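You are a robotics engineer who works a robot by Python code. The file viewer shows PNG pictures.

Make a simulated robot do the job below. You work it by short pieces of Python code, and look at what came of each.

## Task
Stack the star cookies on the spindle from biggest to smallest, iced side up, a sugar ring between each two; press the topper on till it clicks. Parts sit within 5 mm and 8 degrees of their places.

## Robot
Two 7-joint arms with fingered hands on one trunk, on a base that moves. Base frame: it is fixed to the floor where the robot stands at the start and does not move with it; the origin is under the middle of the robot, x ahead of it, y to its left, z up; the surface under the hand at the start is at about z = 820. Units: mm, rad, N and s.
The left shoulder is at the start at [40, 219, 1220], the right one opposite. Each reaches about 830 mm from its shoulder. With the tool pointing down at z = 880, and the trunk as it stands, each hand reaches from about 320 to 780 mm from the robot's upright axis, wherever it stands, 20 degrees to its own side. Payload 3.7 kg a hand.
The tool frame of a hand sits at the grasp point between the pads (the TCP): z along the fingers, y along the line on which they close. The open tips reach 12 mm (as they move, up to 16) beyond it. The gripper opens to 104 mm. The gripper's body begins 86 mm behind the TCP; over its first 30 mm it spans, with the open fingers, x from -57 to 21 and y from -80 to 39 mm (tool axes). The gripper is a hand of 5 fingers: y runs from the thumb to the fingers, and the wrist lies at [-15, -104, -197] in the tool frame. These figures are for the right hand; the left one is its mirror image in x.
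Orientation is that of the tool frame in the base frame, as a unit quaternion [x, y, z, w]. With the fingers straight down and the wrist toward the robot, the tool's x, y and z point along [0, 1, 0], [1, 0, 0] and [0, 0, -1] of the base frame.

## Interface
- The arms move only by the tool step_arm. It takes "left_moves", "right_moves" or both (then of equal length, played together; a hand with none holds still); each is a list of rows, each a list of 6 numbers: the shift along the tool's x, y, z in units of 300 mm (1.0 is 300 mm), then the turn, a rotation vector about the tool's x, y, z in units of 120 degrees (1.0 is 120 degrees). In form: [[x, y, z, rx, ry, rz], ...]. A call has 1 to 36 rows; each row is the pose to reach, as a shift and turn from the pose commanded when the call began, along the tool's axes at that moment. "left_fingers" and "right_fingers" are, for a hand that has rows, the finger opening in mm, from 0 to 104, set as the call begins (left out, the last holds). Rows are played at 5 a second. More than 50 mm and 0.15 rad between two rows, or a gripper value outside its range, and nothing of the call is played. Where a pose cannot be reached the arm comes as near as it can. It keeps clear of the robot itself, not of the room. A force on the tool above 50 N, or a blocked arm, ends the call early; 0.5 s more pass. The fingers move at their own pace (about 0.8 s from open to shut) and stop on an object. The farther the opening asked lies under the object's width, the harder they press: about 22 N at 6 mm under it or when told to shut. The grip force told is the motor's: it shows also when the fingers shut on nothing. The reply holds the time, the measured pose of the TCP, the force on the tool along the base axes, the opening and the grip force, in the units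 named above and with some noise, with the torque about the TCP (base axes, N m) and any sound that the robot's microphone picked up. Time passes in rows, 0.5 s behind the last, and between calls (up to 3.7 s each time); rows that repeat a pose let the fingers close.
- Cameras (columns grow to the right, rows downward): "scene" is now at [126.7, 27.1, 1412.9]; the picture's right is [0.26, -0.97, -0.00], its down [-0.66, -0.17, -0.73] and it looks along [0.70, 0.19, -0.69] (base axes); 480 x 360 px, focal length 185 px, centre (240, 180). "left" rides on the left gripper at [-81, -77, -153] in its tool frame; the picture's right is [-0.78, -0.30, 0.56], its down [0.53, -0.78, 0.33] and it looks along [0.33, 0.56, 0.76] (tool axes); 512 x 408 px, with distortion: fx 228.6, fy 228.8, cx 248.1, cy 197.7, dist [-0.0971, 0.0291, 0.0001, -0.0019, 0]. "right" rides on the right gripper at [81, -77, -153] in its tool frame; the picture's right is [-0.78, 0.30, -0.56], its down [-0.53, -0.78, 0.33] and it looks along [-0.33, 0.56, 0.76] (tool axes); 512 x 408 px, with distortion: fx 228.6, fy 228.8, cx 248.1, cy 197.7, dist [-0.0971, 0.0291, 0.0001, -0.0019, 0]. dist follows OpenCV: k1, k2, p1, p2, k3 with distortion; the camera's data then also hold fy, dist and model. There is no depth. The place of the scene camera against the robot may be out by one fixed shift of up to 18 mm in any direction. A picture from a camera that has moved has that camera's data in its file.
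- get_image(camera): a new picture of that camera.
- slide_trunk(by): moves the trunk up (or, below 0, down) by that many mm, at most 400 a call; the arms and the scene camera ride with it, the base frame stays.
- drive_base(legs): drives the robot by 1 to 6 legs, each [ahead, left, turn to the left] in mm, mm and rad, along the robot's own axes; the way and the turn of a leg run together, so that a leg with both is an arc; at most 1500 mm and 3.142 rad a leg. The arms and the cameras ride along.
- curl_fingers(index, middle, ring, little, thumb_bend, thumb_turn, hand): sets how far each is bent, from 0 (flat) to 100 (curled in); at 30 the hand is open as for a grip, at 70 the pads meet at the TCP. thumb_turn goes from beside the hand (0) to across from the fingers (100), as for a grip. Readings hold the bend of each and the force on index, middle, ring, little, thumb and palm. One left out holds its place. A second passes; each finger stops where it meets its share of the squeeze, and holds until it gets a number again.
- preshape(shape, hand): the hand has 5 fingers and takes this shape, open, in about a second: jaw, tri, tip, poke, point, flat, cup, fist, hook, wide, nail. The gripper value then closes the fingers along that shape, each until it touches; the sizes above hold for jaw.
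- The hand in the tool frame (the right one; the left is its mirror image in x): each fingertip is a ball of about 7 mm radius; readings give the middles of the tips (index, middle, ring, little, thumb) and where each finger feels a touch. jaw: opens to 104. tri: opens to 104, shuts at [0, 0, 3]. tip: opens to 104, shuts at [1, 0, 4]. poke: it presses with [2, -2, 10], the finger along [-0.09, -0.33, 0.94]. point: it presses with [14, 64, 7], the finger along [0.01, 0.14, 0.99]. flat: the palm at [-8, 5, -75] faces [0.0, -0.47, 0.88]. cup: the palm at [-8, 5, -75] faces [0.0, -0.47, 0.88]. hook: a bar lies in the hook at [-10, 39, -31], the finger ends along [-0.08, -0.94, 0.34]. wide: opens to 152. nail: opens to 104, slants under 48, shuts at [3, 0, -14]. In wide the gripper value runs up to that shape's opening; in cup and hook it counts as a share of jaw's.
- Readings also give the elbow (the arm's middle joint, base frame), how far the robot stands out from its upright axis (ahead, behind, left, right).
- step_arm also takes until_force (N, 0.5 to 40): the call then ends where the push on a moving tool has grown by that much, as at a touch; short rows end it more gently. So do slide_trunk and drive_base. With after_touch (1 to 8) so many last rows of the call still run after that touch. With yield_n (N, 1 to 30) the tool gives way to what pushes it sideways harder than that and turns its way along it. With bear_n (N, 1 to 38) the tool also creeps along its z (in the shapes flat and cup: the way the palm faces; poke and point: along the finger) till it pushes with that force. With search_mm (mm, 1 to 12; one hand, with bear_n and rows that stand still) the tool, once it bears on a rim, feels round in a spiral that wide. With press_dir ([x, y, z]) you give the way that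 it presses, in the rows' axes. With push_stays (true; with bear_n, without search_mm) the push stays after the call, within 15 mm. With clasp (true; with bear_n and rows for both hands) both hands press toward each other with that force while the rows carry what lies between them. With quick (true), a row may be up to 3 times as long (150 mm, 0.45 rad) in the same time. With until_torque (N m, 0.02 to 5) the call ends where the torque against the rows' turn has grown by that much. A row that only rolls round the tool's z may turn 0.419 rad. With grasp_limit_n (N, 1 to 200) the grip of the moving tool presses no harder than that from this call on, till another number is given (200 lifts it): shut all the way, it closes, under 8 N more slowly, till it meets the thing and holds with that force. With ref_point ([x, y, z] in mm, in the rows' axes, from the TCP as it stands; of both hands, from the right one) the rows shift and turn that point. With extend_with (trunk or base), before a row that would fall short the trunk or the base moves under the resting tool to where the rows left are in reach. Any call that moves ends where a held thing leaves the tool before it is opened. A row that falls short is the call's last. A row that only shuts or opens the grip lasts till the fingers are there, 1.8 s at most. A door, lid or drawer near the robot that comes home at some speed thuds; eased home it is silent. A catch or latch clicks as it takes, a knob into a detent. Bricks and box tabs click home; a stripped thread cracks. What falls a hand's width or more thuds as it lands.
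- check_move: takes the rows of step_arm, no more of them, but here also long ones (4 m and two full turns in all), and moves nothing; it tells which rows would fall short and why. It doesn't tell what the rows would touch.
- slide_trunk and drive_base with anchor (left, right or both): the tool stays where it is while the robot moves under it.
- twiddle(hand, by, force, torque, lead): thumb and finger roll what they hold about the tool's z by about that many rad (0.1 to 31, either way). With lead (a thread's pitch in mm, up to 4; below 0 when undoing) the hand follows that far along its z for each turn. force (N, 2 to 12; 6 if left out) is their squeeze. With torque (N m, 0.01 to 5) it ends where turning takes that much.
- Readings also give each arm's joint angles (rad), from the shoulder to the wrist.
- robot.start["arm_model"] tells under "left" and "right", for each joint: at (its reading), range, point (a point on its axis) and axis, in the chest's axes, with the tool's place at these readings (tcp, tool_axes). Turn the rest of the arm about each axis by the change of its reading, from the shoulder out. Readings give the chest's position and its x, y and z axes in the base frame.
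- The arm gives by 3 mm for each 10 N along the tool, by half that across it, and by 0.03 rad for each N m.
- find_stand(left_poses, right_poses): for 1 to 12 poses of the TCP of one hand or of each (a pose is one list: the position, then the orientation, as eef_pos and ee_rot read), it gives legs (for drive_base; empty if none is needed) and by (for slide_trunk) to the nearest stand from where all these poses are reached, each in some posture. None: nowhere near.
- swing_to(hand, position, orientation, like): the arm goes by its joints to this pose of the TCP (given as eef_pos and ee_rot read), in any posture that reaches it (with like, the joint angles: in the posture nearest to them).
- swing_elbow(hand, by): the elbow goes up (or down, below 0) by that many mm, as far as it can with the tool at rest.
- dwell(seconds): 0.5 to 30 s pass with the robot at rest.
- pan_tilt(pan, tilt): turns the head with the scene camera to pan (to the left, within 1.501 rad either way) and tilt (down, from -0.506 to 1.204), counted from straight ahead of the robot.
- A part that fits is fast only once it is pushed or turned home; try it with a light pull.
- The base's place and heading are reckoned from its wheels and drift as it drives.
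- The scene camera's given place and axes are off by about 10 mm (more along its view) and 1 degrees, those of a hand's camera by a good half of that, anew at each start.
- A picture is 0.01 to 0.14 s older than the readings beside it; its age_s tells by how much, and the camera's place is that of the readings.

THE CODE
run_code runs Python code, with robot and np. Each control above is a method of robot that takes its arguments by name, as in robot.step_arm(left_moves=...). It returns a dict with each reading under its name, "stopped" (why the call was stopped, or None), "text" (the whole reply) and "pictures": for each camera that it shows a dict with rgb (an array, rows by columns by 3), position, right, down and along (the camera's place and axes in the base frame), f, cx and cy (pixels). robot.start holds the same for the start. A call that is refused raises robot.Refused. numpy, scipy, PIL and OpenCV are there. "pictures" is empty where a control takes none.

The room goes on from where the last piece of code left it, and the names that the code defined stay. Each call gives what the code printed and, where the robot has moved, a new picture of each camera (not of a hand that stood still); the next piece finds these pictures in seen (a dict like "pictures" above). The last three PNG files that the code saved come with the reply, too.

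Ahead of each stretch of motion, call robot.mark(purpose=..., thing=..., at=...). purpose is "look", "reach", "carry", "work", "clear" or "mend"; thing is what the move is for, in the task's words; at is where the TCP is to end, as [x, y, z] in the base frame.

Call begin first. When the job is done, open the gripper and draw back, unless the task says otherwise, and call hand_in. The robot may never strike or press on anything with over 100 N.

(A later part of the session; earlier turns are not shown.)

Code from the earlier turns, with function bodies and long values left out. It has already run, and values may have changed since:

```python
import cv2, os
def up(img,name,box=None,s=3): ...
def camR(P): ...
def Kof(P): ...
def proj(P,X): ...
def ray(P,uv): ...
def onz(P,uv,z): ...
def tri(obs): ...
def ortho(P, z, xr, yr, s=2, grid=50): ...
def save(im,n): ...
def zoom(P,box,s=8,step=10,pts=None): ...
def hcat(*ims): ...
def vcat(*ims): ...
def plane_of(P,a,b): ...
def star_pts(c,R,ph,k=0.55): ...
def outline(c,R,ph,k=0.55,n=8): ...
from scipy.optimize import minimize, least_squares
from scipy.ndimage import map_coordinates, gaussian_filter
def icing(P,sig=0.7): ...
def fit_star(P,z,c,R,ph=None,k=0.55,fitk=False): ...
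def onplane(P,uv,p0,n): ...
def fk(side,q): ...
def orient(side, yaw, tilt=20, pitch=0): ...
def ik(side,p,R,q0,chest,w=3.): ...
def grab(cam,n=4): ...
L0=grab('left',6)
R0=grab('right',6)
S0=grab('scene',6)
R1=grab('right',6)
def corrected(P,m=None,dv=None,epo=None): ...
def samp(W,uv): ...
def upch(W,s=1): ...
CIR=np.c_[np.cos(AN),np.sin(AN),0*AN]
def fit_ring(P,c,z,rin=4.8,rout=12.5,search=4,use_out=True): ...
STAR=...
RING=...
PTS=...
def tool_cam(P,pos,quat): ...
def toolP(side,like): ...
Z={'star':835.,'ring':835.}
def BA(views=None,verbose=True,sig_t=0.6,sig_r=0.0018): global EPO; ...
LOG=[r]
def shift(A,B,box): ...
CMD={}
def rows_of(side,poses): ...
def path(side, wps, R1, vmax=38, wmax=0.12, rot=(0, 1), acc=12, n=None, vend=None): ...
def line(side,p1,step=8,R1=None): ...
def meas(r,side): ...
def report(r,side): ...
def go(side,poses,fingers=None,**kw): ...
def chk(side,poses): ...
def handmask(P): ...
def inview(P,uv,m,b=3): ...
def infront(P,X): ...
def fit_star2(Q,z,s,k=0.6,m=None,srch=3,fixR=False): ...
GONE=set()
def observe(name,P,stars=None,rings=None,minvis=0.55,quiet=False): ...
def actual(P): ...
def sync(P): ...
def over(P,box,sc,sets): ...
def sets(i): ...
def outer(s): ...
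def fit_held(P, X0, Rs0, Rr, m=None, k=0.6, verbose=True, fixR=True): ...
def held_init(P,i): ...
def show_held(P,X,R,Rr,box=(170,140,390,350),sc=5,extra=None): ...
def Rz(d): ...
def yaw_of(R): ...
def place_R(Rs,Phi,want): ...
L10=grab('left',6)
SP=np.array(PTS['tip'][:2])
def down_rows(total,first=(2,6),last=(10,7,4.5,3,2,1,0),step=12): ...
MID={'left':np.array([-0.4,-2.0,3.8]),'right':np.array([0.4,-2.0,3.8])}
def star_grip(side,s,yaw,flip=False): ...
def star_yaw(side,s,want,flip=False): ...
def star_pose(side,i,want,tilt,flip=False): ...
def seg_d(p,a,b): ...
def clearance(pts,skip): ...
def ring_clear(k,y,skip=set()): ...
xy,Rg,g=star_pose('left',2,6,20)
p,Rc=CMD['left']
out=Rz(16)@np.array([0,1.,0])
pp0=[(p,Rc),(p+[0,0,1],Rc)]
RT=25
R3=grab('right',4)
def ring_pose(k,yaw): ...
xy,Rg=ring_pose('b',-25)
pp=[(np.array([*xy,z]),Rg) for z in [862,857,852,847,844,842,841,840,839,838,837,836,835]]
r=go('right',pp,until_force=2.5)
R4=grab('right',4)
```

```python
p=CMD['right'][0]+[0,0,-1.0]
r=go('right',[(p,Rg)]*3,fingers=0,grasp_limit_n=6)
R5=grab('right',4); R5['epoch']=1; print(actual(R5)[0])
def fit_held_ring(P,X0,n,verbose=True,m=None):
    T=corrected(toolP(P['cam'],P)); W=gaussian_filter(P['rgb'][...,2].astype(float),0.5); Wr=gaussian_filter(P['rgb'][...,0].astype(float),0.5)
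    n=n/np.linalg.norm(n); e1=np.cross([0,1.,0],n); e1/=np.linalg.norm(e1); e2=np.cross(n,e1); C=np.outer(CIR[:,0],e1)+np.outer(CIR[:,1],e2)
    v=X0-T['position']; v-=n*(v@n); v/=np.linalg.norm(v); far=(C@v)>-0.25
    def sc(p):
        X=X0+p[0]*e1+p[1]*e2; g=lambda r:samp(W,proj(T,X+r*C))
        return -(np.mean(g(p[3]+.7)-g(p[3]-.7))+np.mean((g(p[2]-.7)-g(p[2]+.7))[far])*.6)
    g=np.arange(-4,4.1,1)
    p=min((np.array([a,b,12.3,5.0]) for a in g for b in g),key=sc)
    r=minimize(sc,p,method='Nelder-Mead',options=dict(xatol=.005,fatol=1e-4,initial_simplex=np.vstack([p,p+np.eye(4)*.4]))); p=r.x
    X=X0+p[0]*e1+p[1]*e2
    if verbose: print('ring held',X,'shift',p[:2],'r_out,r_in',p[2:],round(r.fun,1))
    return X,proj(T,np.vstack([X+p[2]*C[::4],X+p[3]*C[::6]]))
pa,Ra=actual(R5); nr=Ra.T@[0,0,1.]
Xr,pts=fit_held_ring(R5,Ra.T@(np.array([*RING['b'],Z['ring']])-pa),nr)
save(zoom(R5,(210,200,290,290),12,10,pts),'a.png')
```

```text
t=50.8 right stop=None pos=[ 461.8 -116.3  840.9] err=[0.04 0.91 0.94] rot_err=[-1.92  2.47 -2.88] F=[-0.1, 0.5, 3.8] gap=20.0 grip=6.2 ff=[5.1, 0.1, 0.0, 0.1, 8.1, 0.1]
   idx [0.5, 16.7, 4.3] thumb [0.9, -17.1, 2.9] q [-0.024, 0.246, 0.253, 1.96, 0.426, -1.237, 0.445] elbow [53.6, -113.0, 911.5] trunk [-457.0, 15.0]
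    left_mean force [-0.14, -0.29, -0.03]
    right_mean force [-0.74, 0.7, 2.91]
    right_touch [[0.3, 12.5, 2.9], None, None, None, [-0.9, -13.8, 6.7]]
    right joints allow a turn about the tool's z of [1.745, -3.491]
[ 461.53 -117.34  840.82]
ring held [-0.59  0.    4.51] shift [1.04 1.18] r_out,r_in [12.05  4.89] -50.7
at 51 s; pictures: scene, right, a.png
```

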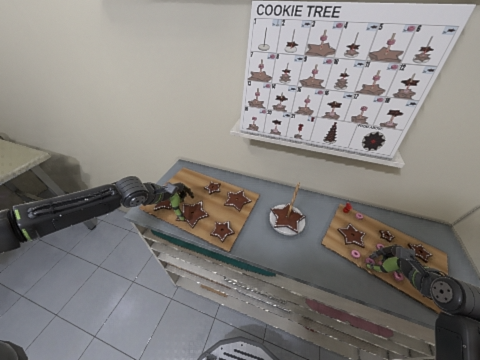

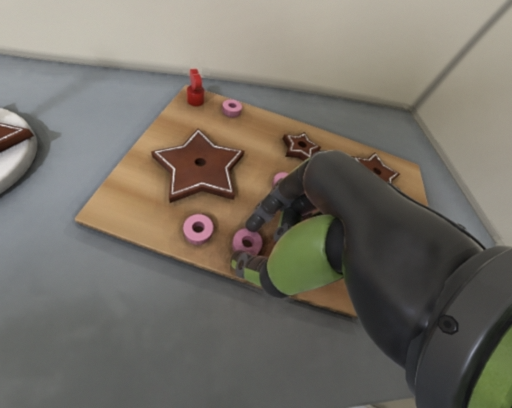

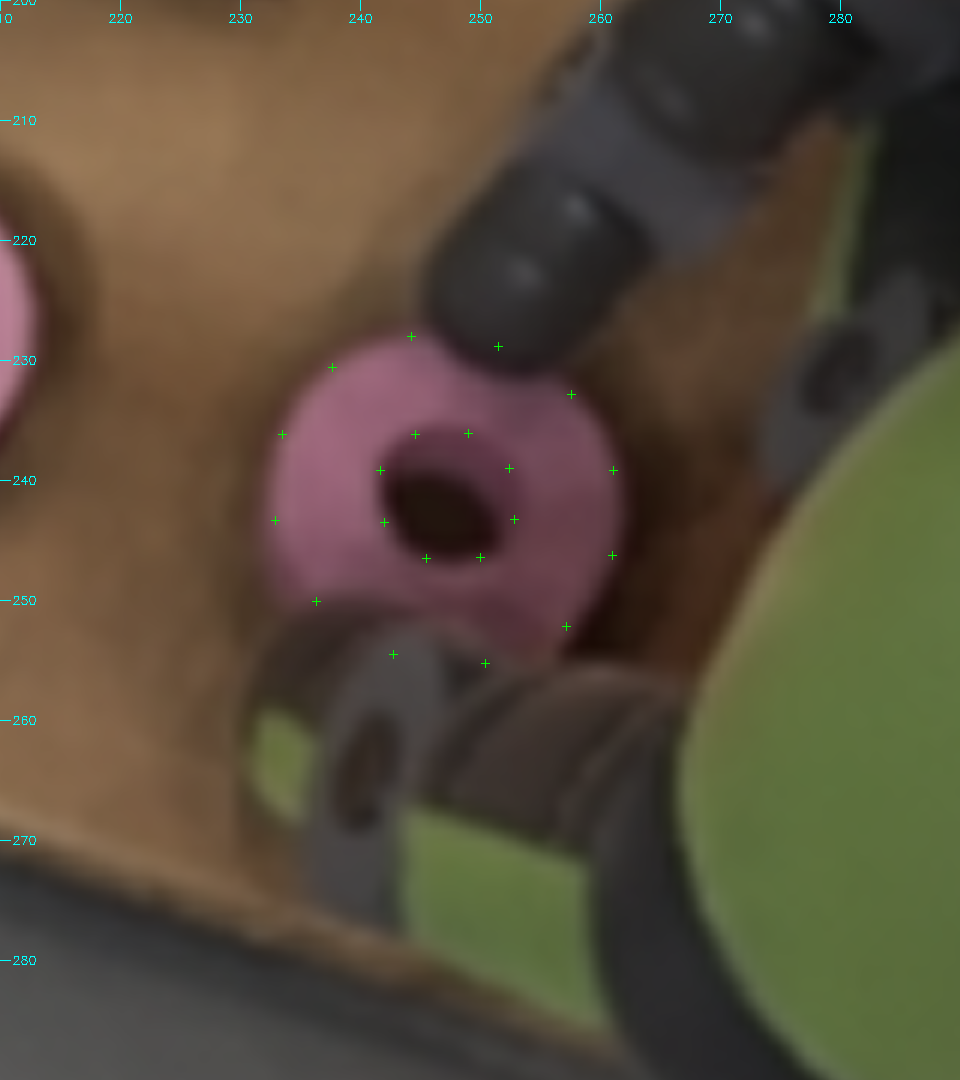

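```python
GONE.add(('ring','b'))
robot.mark(purpose='carry',thing='sugar ring',at=[*SP,858])
Rp=orient('right',-25,RT,0.4); side_dir=Rz(-25)@np.array([0,-1.,0])
p=CMD['right'][0]
tgt=np.array([*SP,1037.])+26*side_dir-Rp@Xr
pp=path('right',[p+[0,0,60],[490,-40,1010],tgt+40*side_dir+[0,0,8],tgt],Rp,acc=10)
print(np.array([q for q,_ in pp])); chk('right',pp)
```

```text
[[ 461.78 -117.18  843.34]
 [ 461.84 -117.    848.74]
 [ 462.09 -116.33  857.94]
 [ 462.81 -114.36  872.16]
 [ 464.49 -109.74  891.76]
 [ 467.76 -100.82  916.02]
 [ 473.03  -86.41  943.17]
 [ 480.35  -66.33  970.89]
 [ 489.57  -40.79  996.03]
 [ 500.12  -11.28 1015.72]
 [ 510.97   19.29 1028.85]
 [ 521.19   47.64 1036.95]
 [ 530.27   71.6  1041.67]
 [ 537.75   90.3  1043.5 ]
 [ 543.32  103.54 1043.47]
 [ 547.01  111.96 1042.71]
 [ 549.22  116.84 1041.94]
 [ 550.62  119.86 1041.33]]
18 every row is in reach
right fingertips at the last pose, as now bent (base frame): [[564.0, 115.0, 1038.0], [532.0, 95.0, 1086.0], [522.0, 80.0, 1085.0], [516.0, 68.0, 1087.0], [534.0, 129.0, 1039.0]]
at 51 s; pictures: scene
```

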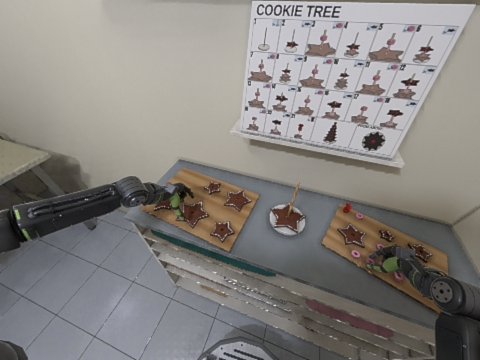

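```python
r=go('right',pp)
R6=grab('right',6); R6['epoch']=1; R6['obs']={}
Xr,pts=fit_held_ring(R6,Xr,nr)
Q=corrected(R6)
save(zoom(R6,(0,0,512,408),3,20,proj(Q,[PTS[k] for k in PTS if infront(Q,PTS[k])[0]])),'a.png')
save(zoom(R6,(190,210,290,320),10,10,np.vstack([pts,proj(Q,[PTS['tip'],PTS['foot']])])),'b.png')
```

```text
t=55.5 right stop=None pos=[ 547.7  119.4 1039.7] err=[-2.92 -0.46 -1.63] rot_err=[-1.92  2.47 -2.88] F=[-0.5, -0.7, -0.2] gap=20.2 grip=3.0 ff=[2.5, 0.1, 0.1, 0.0, 2.4, 0.0]
   idx [0.0, 16.8, 4.0] thumb [1.1, -16.1, 3.2] q [0.796, 0.225, -0.579, 1.913, 0.253, -1.78, 1.25] elbow [273.3, -91.5, 1014.4] trunk [-457.0, 15.0]
    right_touch [[0.2, 12.4, 3.8], None, None, None, [1.6, -9.0, 5.3]]
    right joints allow a turn about the tool's z of [0.349, -4.189]
ring held [-5.59  5.1   2.22] shift [5.5 5.1] r_out,r_in [11.68  5.28] -22.2
at 56 s; pictures: scene, right, a.png, b.png
```

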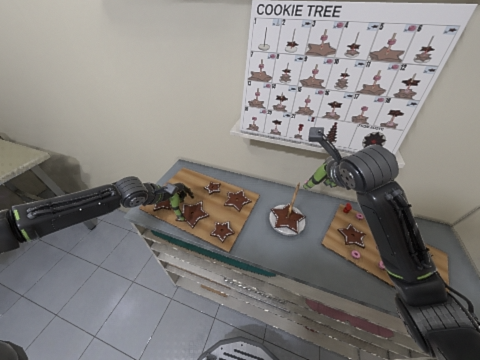

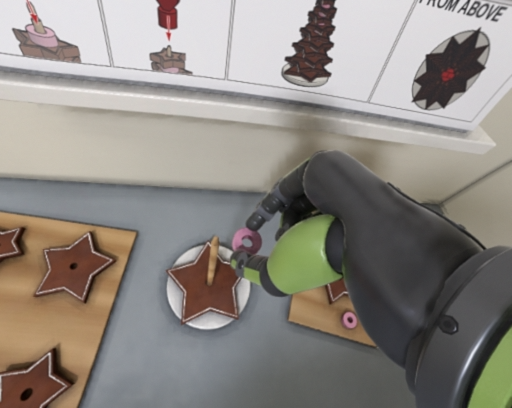

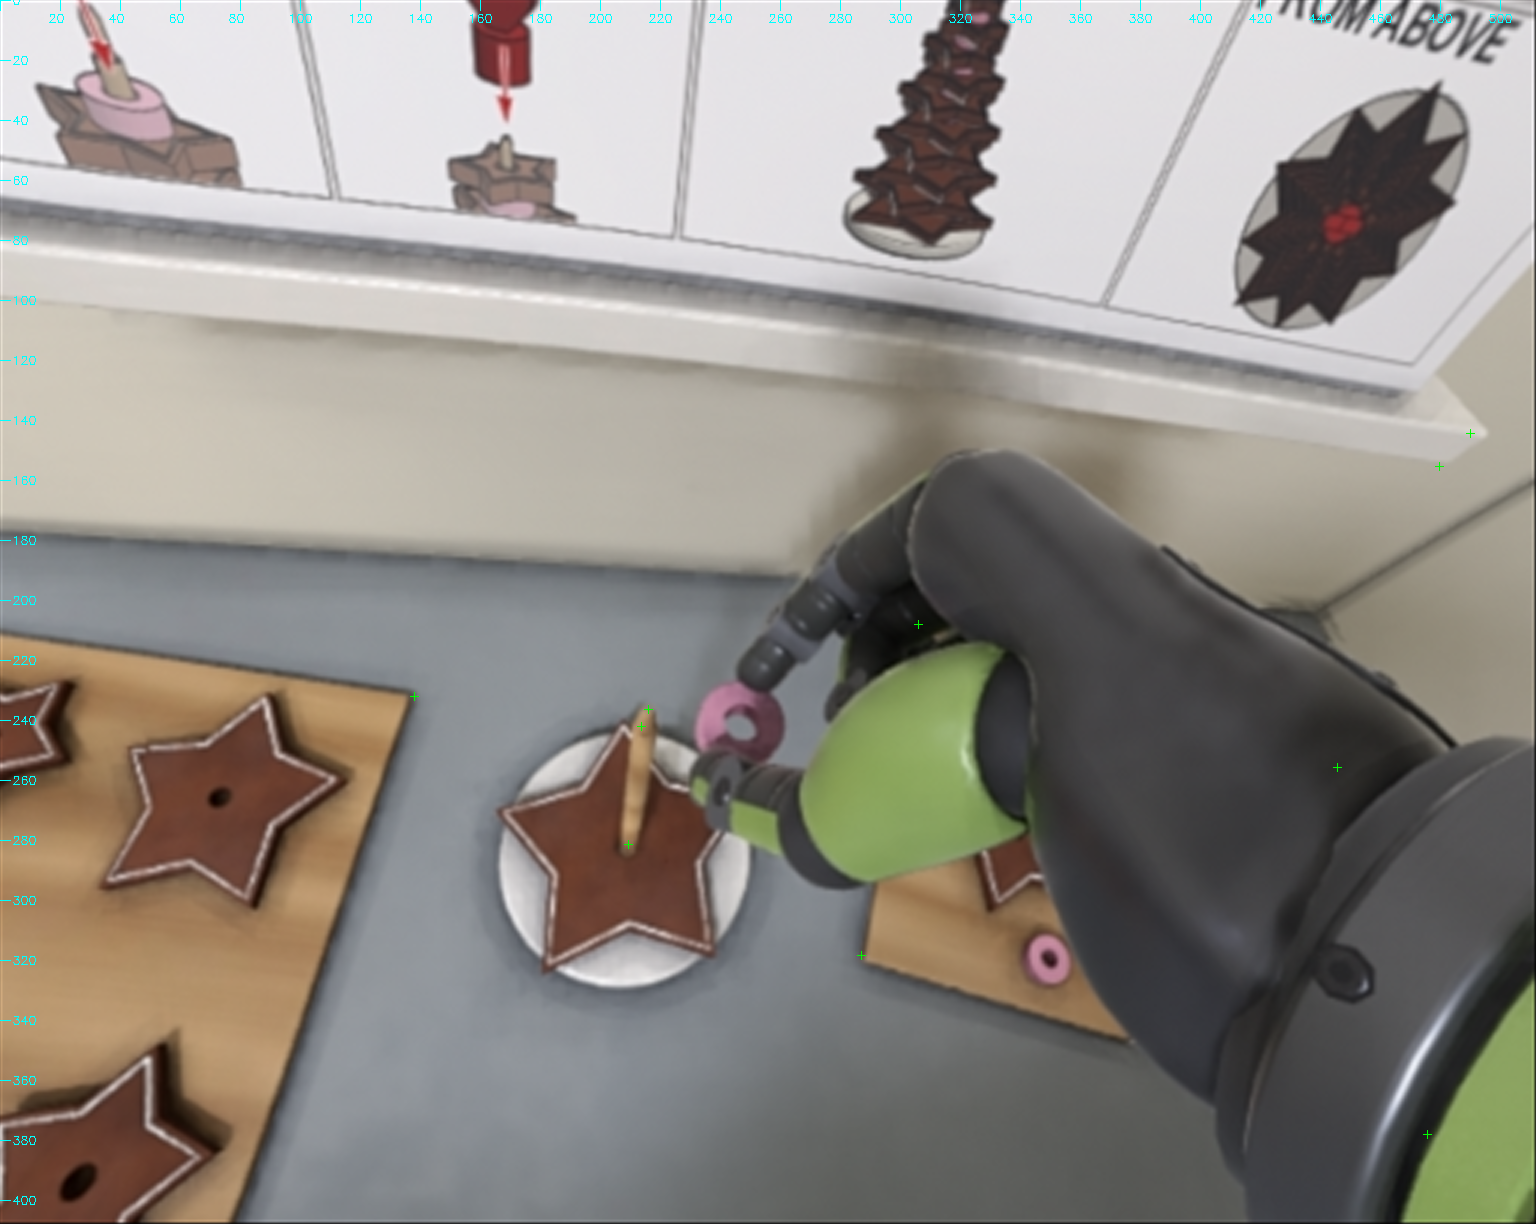

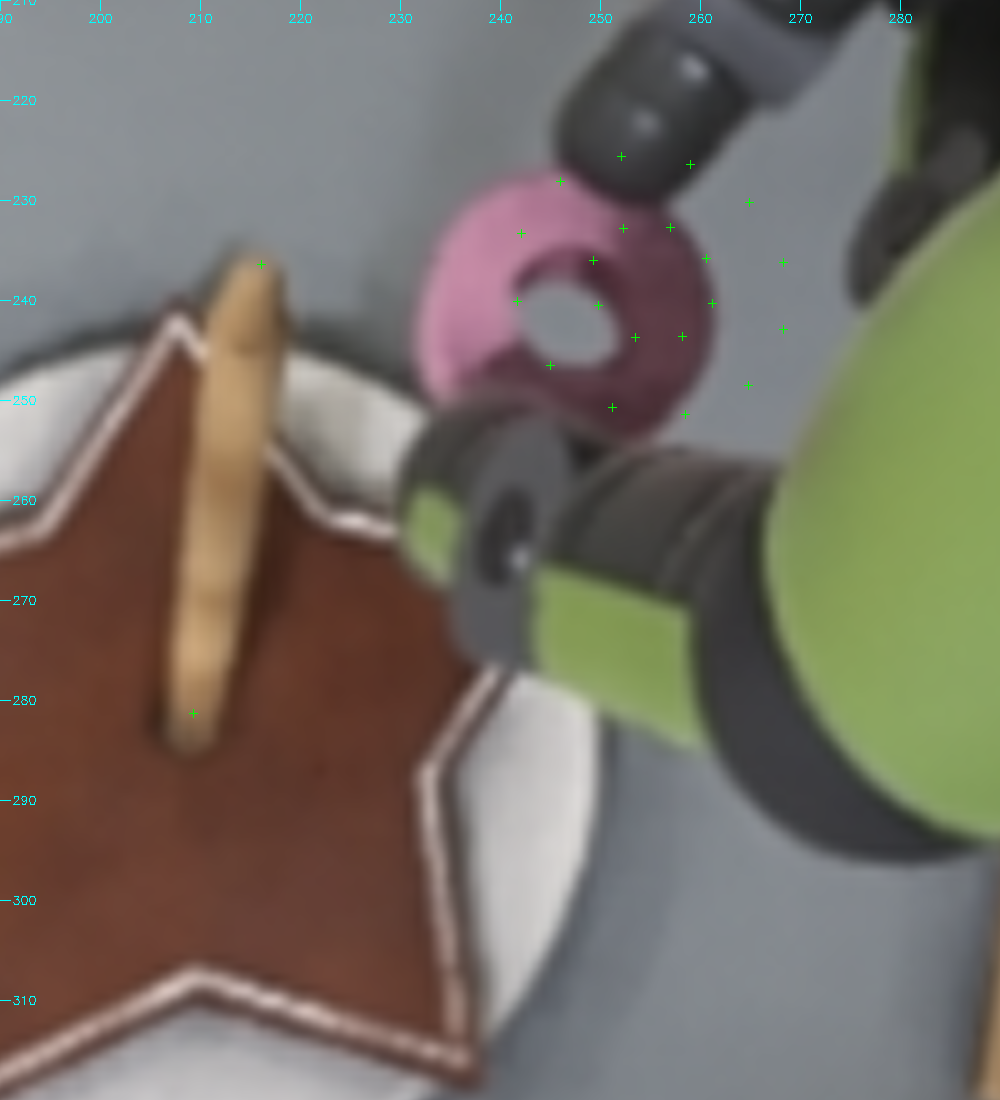

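```python
def pinkness(P,sig=0.5):
    im=P['rgb'].astype(float); im=np.stack([gaussian_filter(im[...,c],sig) for c in range(3)],-1)
    R_,G_,B_=im[...,0],im[...,1],im[...,2]
    return np.clip(np.minimum(R_-G_,2.2*(B_-G_)+3)/(0.5*R_+25),0,0.42)
HR=9.; RIN=5.0; ROUT=12.1
def basis(n):
    n=n/np.linalg.norm(n); e1=np.cross([0,1.,0],n); e1/=np.linalg.norm(e1); return n,e1,np.cross(n,e1)
def ring_model(T,X,n,h,rin,rout,uv):
    # soft mask of the ring's silhouette at the pixels uv
    v=ray(T,uv); c=T['position']; px=np.linalg.norm(X-c)/T['f']
    def hit(C): return c+v*(((C-c)@n)/(v@n))[:,None]-C
    a=hit(X); b=hit(X-h*n); d=b-a; t=np.clip(-(a*d).sum(1)/((d*d).sum(1)+1e-9),0,1)
    dout=rout-np.linalg.norm(a+t[:,None]*d,axis=1); din=np.maximum(np.linalg.norm(a,axis=1),np.linalg.norm(b,axis=1))-rin
    return 1/(1+np.exp(-np.minimum(dout,din)/(0.45*px)))
def fit_ring3(T,P,X0,n0,free='xytt',ft=None,verbose=True,h=None,mask=None):
    Wp=pinkness(P); c=proj(T,X0)[0]; R_=int(19*T['f']/np.linalg.norm(X0-T['position'])*1.1)
    U,V=np.meshgrid(np.arange(int(c[0])-R_,int(c[0])+R_+1),np.arange(int(c[1])-R_,int(c[1])+R_+1)); uv=np.c_[U.ravel(),V.ravel()].astype(float)
    w=Wp[V.ravel(),U.ravel()]; w=w/np.percentile(w,85); w=np.clip(w,0,1); ok=np.ones(len(w),bool)
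    if ft is not None:
        for Xf,rf in ((ft[0],7.6),(ft[4],9.2)):
            v=ray(T,uv); ok&=np.linalg.norm(np.cross(v,np.array(Xf)-T['position']),axis=1)>rf
        th=proj(T,ft[4])[0]; ok&=~((uv[:,1]>th[1]-7)&(uv[:,0]>th[0]))
    if mask is not None: ok&=mask(uv)
    n0,e1,e2=basis(n0); uv=uv[ok]; w=w[ok]; h0=HR if h is None else h
    def unp(p):
        X=X0+p[0]*e1+p[1]*e2; n=n0; hh,ri,ro=h0,RIN,ROUT
        if 'tt' in free: n=n0+(p[2]*e1+p[3]*e2)/20; n=n/np.linalg.norm(n)
        if 'h' in free: hh,ri,ro=h0+p[2],RIN+p[3],ROUT+p[4]
        return X,n,hh,ri,ro
    f=lambda p:np.r_[ring_model(T,*unp(p),uv)-w,0.05*p[2:]]
    g=np.arange(-3,3.1,1.5); p=min((np.array([a,b,0,0,0.]) for a in g for b in g),key=lambda p:(f(p)**2).sum())
    r=least_squares(f,p,diff_step=None,loss='soft_l1',f_scale=0.3); X,n,hh,ri,ro=unp(r.x)
    if verbose: print('ring',X,'shift',r.x[:2],'tilt',np.degrees(np.array([n@e1,n@e2])),'h,rin,rout',np.array([hh,ri,ro]),'rms',np.sqrt((r.fun**2).mean()).round(3))
    n,e1,e2=basis(n); C=np.outer(CIR[:,0],e1)+np.outer(CIR[:,1],e2)
    return X,n,proj(T,np.vstack([X+ro*C[::4],X+ri*C[::6],X-hh*n+ri*C[::6]]))
up_=np.array([0,0,1.])
for P,k in ((R3,'a'),(R4,'a'),(R3,'i'),(R4,'i'),(R4,'b'),(L10,'a'),(L0,'i')):
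    fit_ring3(corrected(P),P,np.array([*RING[k],Z['ring']]),up_,'xyh')
T=corrected(toolP('right',R6))
Xr=np.array([-0.59,0,4.51])
Xr5,n5,p5=fit_ring3(T,R5,Xr,nr,ft=LOG[-2]['right_fingertips'])
Xr6,n6,p6=fit_ring3(T,R6,Xr,nr,ft=r['right_fingertips'])
save(hcat(zoom(R5,(225,220,270,265),14,10,p5),zoom(R6,(225,220,270,265),14,10,p6)),'a.png')
save(cv2.resize((pinkness(R6)[215:275,200:280]*600).astype(np.uint8),None,fx=8,fy=8),'b.png')
```

```text
ring [476.71 -75.75 836.49] shift [-0.08  0.  ] tilt [0. 0.] h,rin,rout [ 5.26  3.95 11.55] rms 0.038
ring [476.79 -75.9  836.49] shift [-0.01 -0.15] tilt [0. 0.] h,rin,rout [ 6.1   4.13 11.51] rms 0.042
ring [ 638.79 -120.2   836.49] shift [-0.19 -0.12] tilt [0. 0.] h,rin,rout [ 7.61  3.11 10.47] rms 0.046
ring [ 640.45 -119.88  836.49] shift [1.47 0.2 ] tilt [0. 0.] h,rin,rout [ 8.75  4.08 10.24] rms 0.077
ring [ 461.61 -115.06  836.49] shift [ 0.11 -0.39] tilt [0. 0.] h,rin,rout [ 5.29  3.93 11.67] rms 0.068
ring [476.56 -75.94 836.49] shift [-0.24 -0.19] tilt [0. 0.] h,rin,rout [ 5.86  3.7  11.31] rms 0.095
ring [ 638.75 -119.88  836.49] shift [-0.23  0.2 ] tilt [0. 0.] h,rin,rout [ 6.81  0.54 10.66] rms 0.066
ring [-0.77  0.49  4.43] shift [0.2  0.49] tilt [-1.25  3.16] h,rin,rout [ 9.   5.  12.1] rms 0.075
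ring [-0.15  0.81  4.72] shift [-0.49  0.81] tilt [ 0.94 -1.53] h,rin,rout [ 9.   5.  12.1] rms 0.058
at 56 s; pictures: a.png, b.png
```

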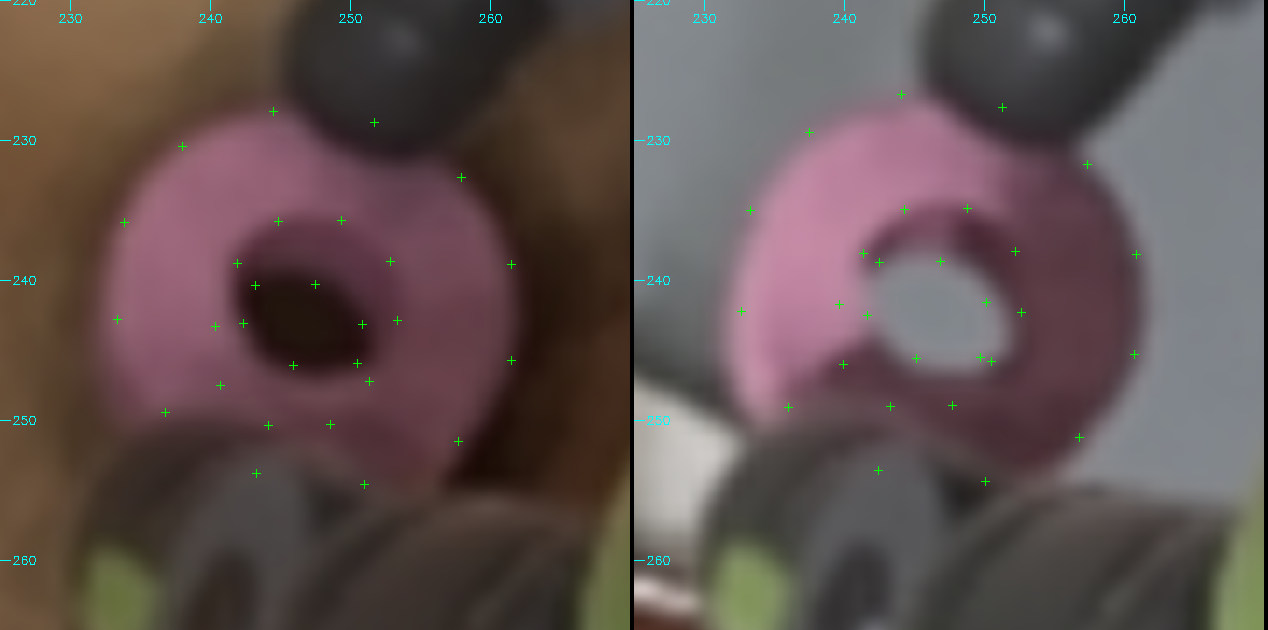

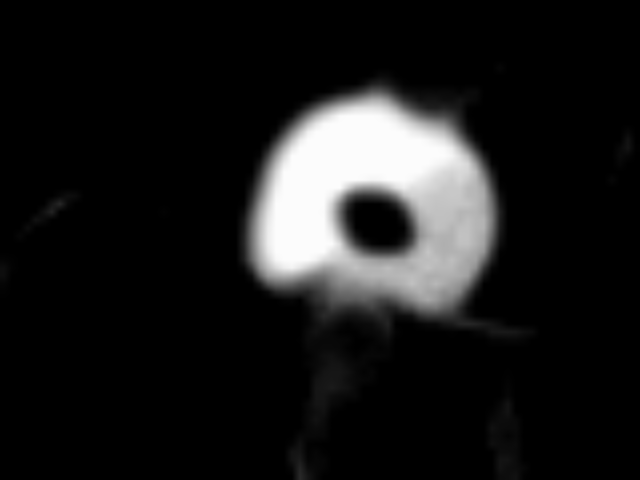

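```python
R6['obs'].update({('pt','tip'):np.array([[215.2,236.9]]),('pt','bL2'):np.array([[137.3,230.6]]),('pt','bR1'):np.array([[287.7,320.0]]),('pt','ledgeRt'):np.array([[495.5,144.3]]),('pt','ledgeRb'):np.array([[483,153.3]])})
observe('R6',R6,stars=[3,6],rings=''); BA()
Q=corrected(R6); pa,Ra=sync(R6)
print('tip',np.array(PTS['tip']),'ray at z',onz(Q,(215.2,236.9),PTS['tip'][2]), [np.round(PTS[k]) for k in ('ledgeRt','ledgeRb')])
o=fit_star2(Q,844.5,[562,144.5,63.6,70],k=0.59); print('C1 on stand',o)
HR=8.
T=corrected(toolP('right',R6))
Xr6,n6,p6=fit_ring3(T,R6,Xr,nr,ft=r['right_fingertips'])
print(pa+Ra@Xr6, pa+Ra@(Xr6-4*n6), proj(T,Xr6-4*n6))
```

```text
R6 star 3 [-2.45  0.52  0.3  -0.06] -33.5 1.0
chi2/n 0.21156903628906165 Z [836.98 836.39] [0.61 0.65] epo [ 0.06 -1.03  0.36]
left [-3.32  2.58 11.67 -1.16  0.41 -1.71] [0.59 0.56 0.82 0.46 0.43 0.43]
right [ 0.22  0.49  3.34  0.33 -0.92  1.31] [0.62 0.59 0.86 0.53 0.53 0.46]
scene [-9.49 -3.46 11.95 -3.89  6.25 -0.42] [1.47 1.74 1.06 0.8  0.62 0.51]
S0 [ 0.17  0.07  0.06 -0.09  0.08  0.01] rms 0.2
L0 [-0.16 -0.01 -0.12 -0.15  0.29  0.18] rms 0.21
R0 [ 0.   -0.1   0.27  0.01  0.05 -0.06] rms 0.1
S1 [-0.14 -0.04 -0.07 -0.03 -0.02 -0.1 ] rms 0.24
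L1 [-0.21 -0.07 -0.4  -0.39 -0.19 -0.02] rms 0.24
R1 [-0.44 -0.11  0.15 -0.36  0.1  -0.15] rms 0.15
L3 [ 0.14 -0.07 -0.26  0.12  0.09 -0.15] rms 0.06
L4 [-0.46  0.57  0.25  0.11  0.06 -0.14] rms 0.05
L5 [ 0.15  0.42 -0.07  0.18  0.   -0.09] rms 0.04
L9 [ 0.69 -0.69  0.19 -0.36 -0.36 -0.09] rms 0.19
L10 [-0.38 -0.14 -0.17  0.35  0.27  0.42] rms 0.11
R3 [-0.39  0.37  0.23  0.01 -0.08  1.01] rms 0.11
R4 [ 0.41  0.07  0.24  0.08  0.08 -0.55] rms 0.1
R6 [ 0.62 -0.28 -0.85  0.23 -0.4  -0.35] rms 0.34
sync right [-1.24 -0.49 -2.46] [-0.03  1.98 -5.29]
tip [ 562.    144.61 1018.86] ray at z [[ 562.1   144.88 1018.86]] [array([ 590.,  -96., 1118.]), array([ 589.,  -95., 1107.])]
C1 on stand (array([561.23, 145.83,  63.4 ,  70.52]), np.float64(-12.549255237468225), np.float64(0.7357142857142858))
ring [-0.28  1.1   4.66] shift [-0.34  1.1 ] tilt [1.15 0.13] h,rin,rout [ 8.   5.  12.1] rms 0.057
[ 551.13  120.44 1034.54] [ 551.16  120.52 1030.54] [[246.07 241.97]]
at 56 s; pictures: none, as the robot has not moved
```

```python
SP=np.array([562.1,144.8]); Rc=CMD['right'][1]
hm=pa+Ra@(Xr6-4*n6)
d=np.r_[SP-hm[:2],0]; p0=CMD['right'][0]
pp=[(p0+d*a+[0,0,-dz],Rc) for a,dz in ((.1,0),(.3,0),(.55,.3),(.78,1),(.94,2.5),(1,5),(1,8),(1,11),(1,14),(1,16),(1,17))]
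r=go('right',pp,until_force=2.5)
R7=grab('right',6); R7['epoch']=1; R7['obs']={}
observe('R7',R7,stars=[3],rings=''); BA(verbose=False)
pa,Ra=actual(R7); Q=corrected(R7)
print(pa,pa+Ra@Xr6)
save(hcat(zoom(R7,(225,220,270,265),14,10),zoom(R7,(225,220,270,265),14,10,np.vstack([p6,proj(Q,[PTS['tip']])]))),'a.png')
```

```text
t=58.1 right stop=None pos=[ 559.8  143.6 1025.5] err=[-0.52 -0.05  3.63] rot_err=[-1.92  2.47 -2.88] F=[0.3, -0.9, 0.4] gap=20.2 grip=3.0 ff=[2.6, 0.1, 0.0, 0.0, 2.5, 0.0]
   idx [-0.2, 18.0, 4.2] thumb [-0.3, -16.5, 2.4] q [0.866, 0.25, -0.723, 1.831, 0.293, -1.7, 1.374] elbow [287.0, -97.6, 1029.3] trunk [-457.0, 15.0]
    right_touch [[-1.4, 11.4, 4.6], None, None, None, [-0.6, -9.8, 5.0]]
    right joints allow a turn about the tool's z of [0.524, -4.014]
R7 star 3 [-0.1   0.17 -0.06 -0.  ] -33.1 1.0
[ 560.66  144.39 1024.15] [ 562.41  145.45 1019.81]
at 58 s; pictures: scene, right, a.png
```

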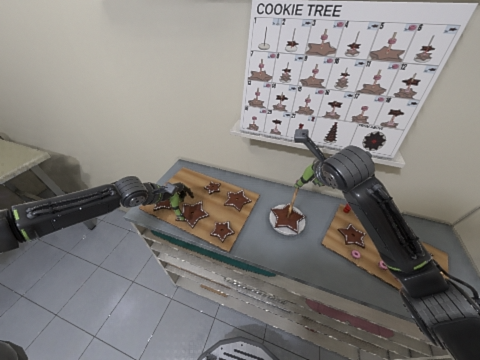

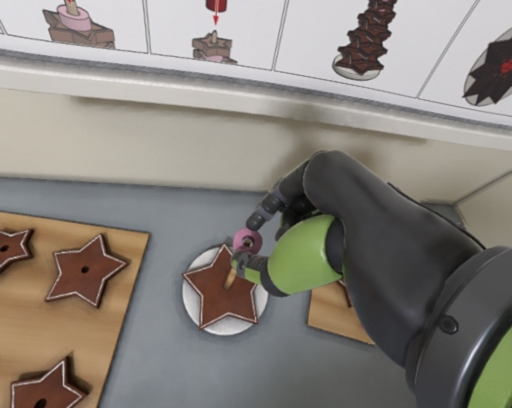

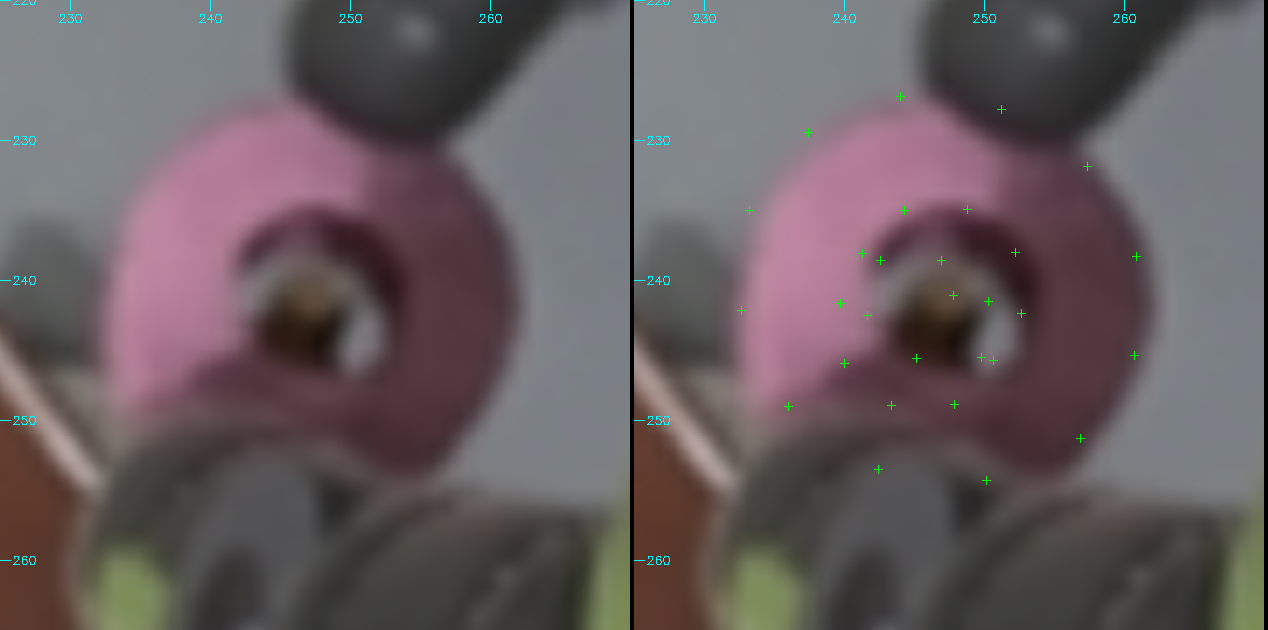

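```python
sync(R7); p,Rc=CMD['right']; p=p+[0.0,0.2,0]
pp=[(p+[0,0,-dz],Rc) for dz in down_rows(1019.8-850.5,first=(2,5,8,12,17))]
r=go('right',pp,until_force=2.5)
R8=grab('right',6); R8['epoch']=1; R8['obs']={}
pa,Ra=actual(R8); Q=corrected(R8)
print(pa,pa+Ra@Xr6)
save(zoom(R8,(150,140,340,340),6,10,p6),'a.png')
```

```text
sync right [0.34 0.74 2.28] [-1.68  2.34 -5.79]
t=66.5 right stop=stopped in row 23 (right hand): the force on the tool changed by as much as was asked; the commanded pose now lies on the row's line, as far along as the tool got pos=[560.9 144.3 857.5] err=[ 0.24 -0.29  2.65] rot_err=[-1.92  2.47 -2.88] F=[-0.5, 0.6, 1.0] gap=20.1 grip=3.1 ff=[3.0, 0.0, 0.0, 0.0, 3.1, 0.0]
   idx [0.2, 16.6, 3.7] thumb [1.9, -15.6, 2.7] q [0.592, 0.281, -0.827, 1.639, 0.096, -1.278, 1.44] elbow [221.3, -105.3, 971.6] trunk [-456.0, 15.0]
    right_touch [[-0.3, 12.3, 4.4], None, None, None, [0.9, -9.8, 5.5]]
    right joints allow a turn about the tool's z of [2.443, -1.047]
    stopped in row 23 (right hand) the force on the tool changed by as much as was asked; the commanded pose now lies on the row's line, as far along as the tool got
STOPPED time: 66.5
left_eef_pos: [497.4, 507.5, 870.3]
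left_ee_rot: [0.659, 0.732, -0.112, 0.132]
left_contact_force: [0.2, -0.5, -0.5]
left_ft_torque: [-0.01, 0.03, 0.0]
left_finger_gap: 83.5
left_grip_force: 0.1
left_shape: tip
left_bend: [37.0, 93.0, 95.0, 96.0, 38.0, 98.0]
left_finger forces: [0.1, 0.1, 0.0, 0.1, 0.0, 0.1]
left_fingertips: [[-0.6, 49.9, 4.2], [8.9, -3.8, -47.8], [25.2, -7.0, -55.5], [
[561.51 145.02 858.04] [563.25 146.09 853.7 ]
at 66 s; pictures: scene, right, a.png
```

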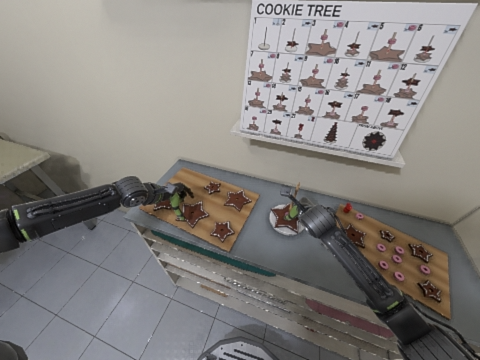

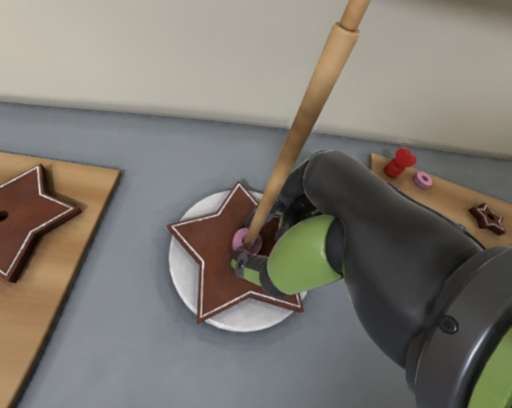

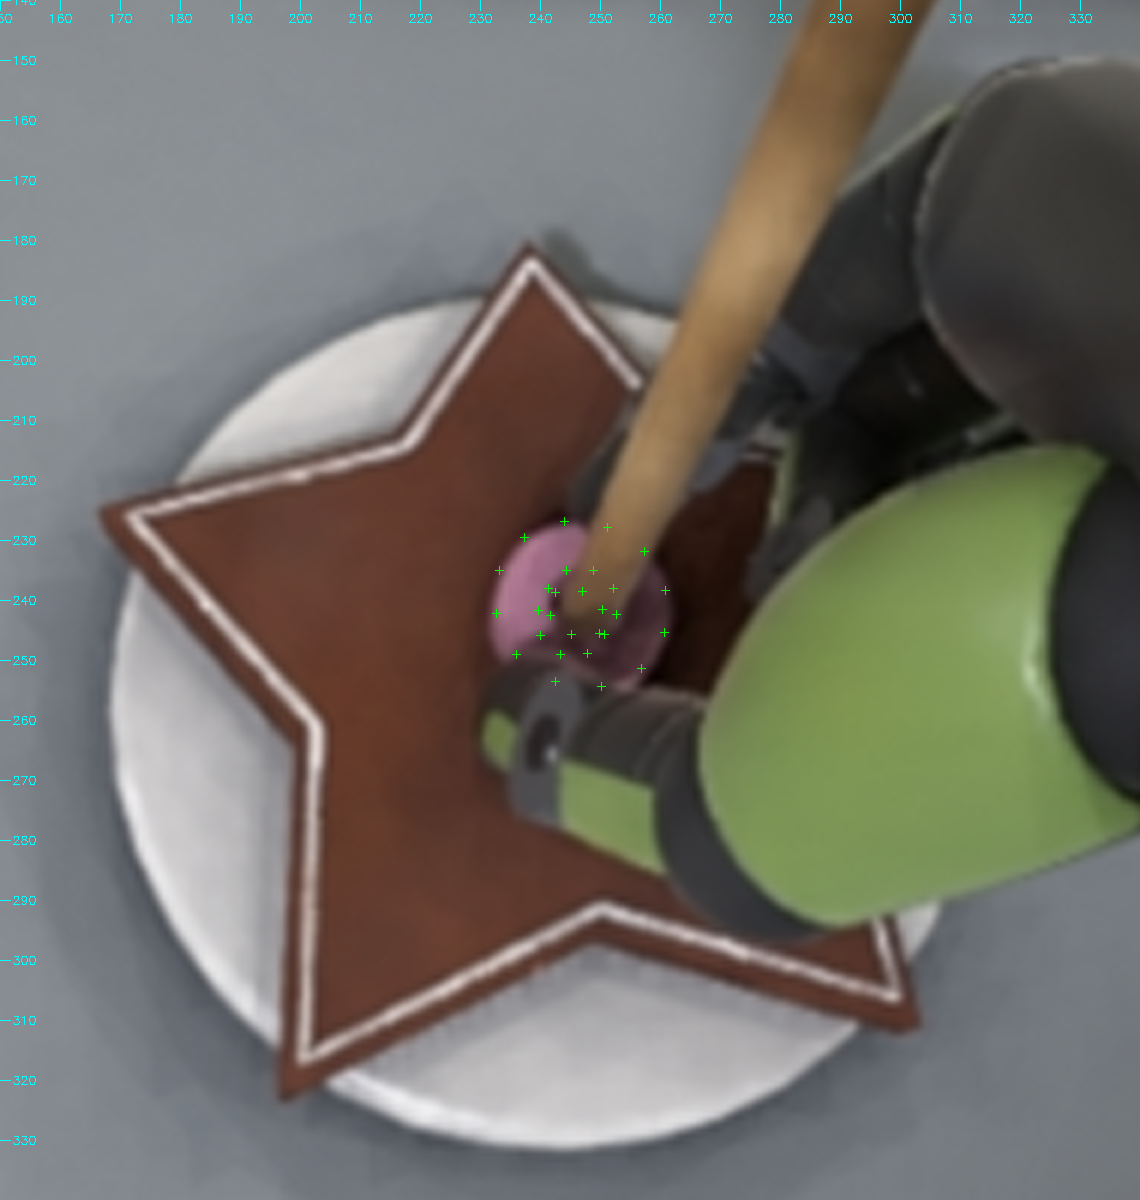

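```python
def retreat(side,xy,Rg,fingers,zh=866,rise=16,via=None):
    p,Rc=CMD[side]; y=yaw_of(Rc); out=Rz(y)@np.array([0,1. if side=='left' else -1.,0])
    pp0=[(p+[0,0,.5],Rc),(p+[0,0,1.5],Rc)]
    CMD[side]=(p+[0,0,1.5],Rc); e=np.array([*xy,zh]); top=max(p[2]+rise+14,zh+30)
    a=p+[0,0,rise+10]+25*out; b=p+110*out; b[2]=top; b[0]=min(b[0],545)
    u=e-b; u[2]=0; u/=np.linalg.norm(u); c=e-35*u; c[2]=zh+30+0.25*(top-zh-30)
    pp=path(side,[p+[0,0,rise+2],a,b]+(via or [])+[c,e],Rg,rot=(0.18,1),acc=11,vmax=42)
    CMD[side]=(p,Rc)
    return pp0+pp
sync(R8)
xy,Rg=ring_pose('c',-25)
robot.mark(purpose='clear',thing='sugar ring',at=[*xy,866])
pp=retreat('right',xy,Rg,36); print(np.array([q for q,_ in pp]))
r=go('right',pp,fingers=36)
R9=grab('right',4)
L13=grab('left',4); observe('L13',L13); observe('R9',R9); BA()
```

```text
sync right [0.61 0.72 0.54] [-0.31  3.24 -5.13]
[[ 561.51  145.02  858.54]
 [ 561.51  145.02  859.54]
 [ 561.43  144.85  863.46]
 [ 560.73  143.35  870.38]
 [ 556.98  135.3   879.39]
 [ 548.56  117.25  884.19]
 [ 536.74   91.89  888.74]
 [ 522.99   59.79  892.81]
 [ 510.17   22.16  895.02]
 [ 498.51  -17.62  895.91]
 [ 488.22  -56.08  895.61]
 [ 479.27  -89.93  892.32]
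 [ 472.2  -116.67  886.21]
 [ 467.31 -135.17  878.91]
 [ 464.4  -146.15  872.6 ]
 [ 462.92 -151.78  868.48]
 [ 462.14 -154.73  866.  ]]
t=71.8 right stop=None pos=[ 459.6 -155.6  866.7] err=[-2.54 -0.87  0.7 ] rot_err=[-1.92  2.47 -2.88] F=[-0.2, 0.1, 0.5] gap=35.2 grip=0.1 ff=[0.0, 0.0, 0.1, 0.0, 0.0, 0.0]
   idx [0.3, 25.4, 3.9] thumb [0.9, -25.7, 2.8] q [0.023, 1.173, -0.367, 1.963, 0.635, -0.764, 1.302] elbow [58.6, -323.7, 1090.0] trunk [-456.0, 15.0]
    right joints allow a turn about the tool's z of [2.269, -0.349]
L13 star 2 [-0.14  0.1  -0.02  0.25] -45.7 0.63
L13 star 3 [ 0.67 -0.39  0.04 -0.08] -41.0 1.0
L13 star 6 [ 0.31 -0.03  0.21 -0.03] -57.7 1.0
L13 star 7 [ 0.01 -0.16 -0.16 -0.04] -37.7 1.0
R9 star 5 [0.17 1.14 0.05 0.25] -37.0 1.0
R9 star 10 [ 0.21  1.12  0.42 -0.04] -27.3 0.91
R9 ring a [0.3 1. ] -130.9
R9 ring c [0.4 1. ] -81.3
R9 ring i [0.66 1.47] -84.7
chi2/n 0.20100572317408835 Z [837.01 836.49] [0.6  0.63] epo [ 0.05 -0.94  0.43]
left [-3.28  2.49 11.68 -1.19  0.32 -1.58] [0.56 0.52 0.8  0.4  0.39 0.39]
right [ 0.14  0.43  3.42  0.32 -0.8   1.42] [0.6  0.56 0.83 0.47 0.49 0.43]
scene [-9.48 -3.53 12.14 -3.88  6.24 -0.41] [1.43 1.7  1.04 0.79 0.61 0.49]
S0 [ 0.19  0.05  0.05 -0.1   0.07 -0.03] rms 0.2
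L0 [-0.12 -0.06 -0.16 -0.27  0.27  0.24] rms 0.22
R0 [-0.07 -0.03  0.24  0.05  0.09 -0.02] rms 0.08
S1 [-0.16 -0.02 -0.06 -0.02 -0.02 -0.06] rms 0.25
L1 [-0.1  -0.02 -0.38 -0.45 -0.16 -0.03] rms 0.24
R1 [-0.44  0.06  0.12 -0.3   0.13 -0.06] rms 0.15
L3 [ 0.09 -0.11 -0.22  0.11  0.12 -0.16] rms 0.06
L4 [-0.52  0.54  0.27  0.1   0.07 -0.15] rms 0.05
L5 [ 0.1   0.39 -0.04  0.16  0.01 -0.1 ] rms 0.04
L9 [ 0.77 -0.66  0.21 -0.35 -0.39 -0.12] rms 0.19
L10 [-0.3  -0.1  -0.15  0.33  0.24  0.44] rms 0.1
R3 [-0.33  0.6   0.24  0.03 -0.1   1.21] rms 0.12
R4 [ 0.48  0.31  0.25  0.08  0.05 -0.4 ] rms 0.08
R6 [ 0.65 -0.2  -0.88  0.26 -0.4  -0.36] rms 0.35
R7 [ 0.07 -0.05  0.01 -0.02 -0.04 -0.05] rms 0.01
L13 [-0.09  0.05 -0.07  0.24  0.   -0.  ] rms 0.08
R9 [-0.23 -0.75 -0.04 -0.13  0.12 -0.33] rms 0.11
at 72 s; pictures: scene, right
```

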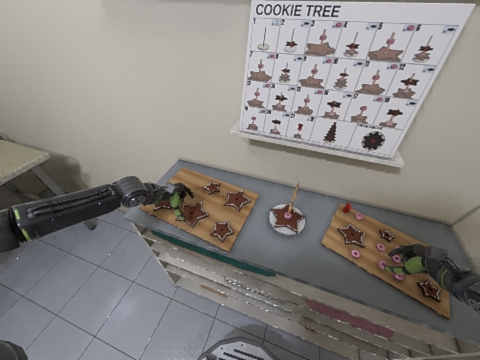

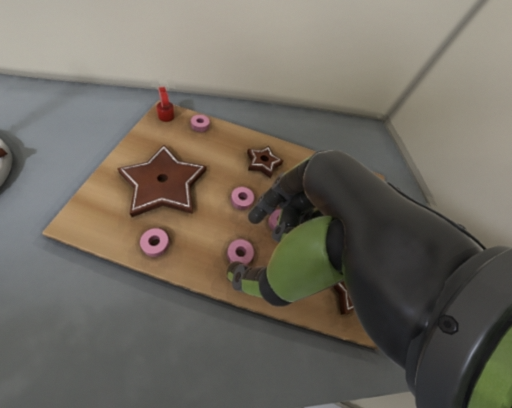

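```python
print(r['stands out'],r['robot x, y, heading'])
for l in LOG[-8:]: print(l['right_elbow'],l['stands out'])
def vline(obs):
    A=[];b=[]
    for P,uv in obs:
        Q=corrected(P); v=ray(Q,uv)[0][:2]; v/=np.linalg.norm(v); n=np.array([-v[1],v[0]]); A.append(n); b.append(n@Q['position'][:2])
    x=np.linalg.lstsq(np.array(A),np.array(b),rcond=None)[0]; return x,np.array(A)@x-b
print(vline([(R0,(400,137)),(R0,(500,86)),(R1,(450,208)),(R1,(505,193)),(R9,(420,72)),(R9,(470,15)),(R3,(450,72)),(R6,(480,180))]))
S3=grab('scene',4)
save(hcat(zoom(R0,(150,150,400,408),3,20),zoom(R1,(200,250,400,408),4,20)),'a.png')
save(hcat(zoom(S0,(340,100,480,360),4,20),zoom(S3,(380,150,480,360),5,20)),'b.png')
```

```text
[554.0, 302.0, 583.0, 585.0] [-0.6, 189.0, -0.003]
[211.1, -151.5, 974.1] [554.0, 301.0, 584.0, 399.0]
[66.1, -103.7, 910.3] [554.0, 301.0, 584.0, 397.0]
[52.3, -114.1, 913.3] [554.0, 301.0, 584.0, 396.0]
[53.6, -113.0, 911.5] [554.0, 302.0, 584.0, 395.0]
[273.3, -91.5, 1014.4] [587.0, 300.0, 585.0, 346.0]
[287.0, -97.6, 1029.3] [599.0, 301.0, 585.0, 353.0]
[221.3, -105.3, 971.6] [599.0, 301.0, 585.0, 365.0]
[58.6, -323.7, 1090.0] [554.0, 302.0, 583.0, 585.0]
(array([ 690.89, -453.05]), array([ 0.29,  0.61, -0.6 , -2.12, -2.78,  1.08,  2.99,  0.59]))
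at 72 s; pictures: a.png, b.png
```

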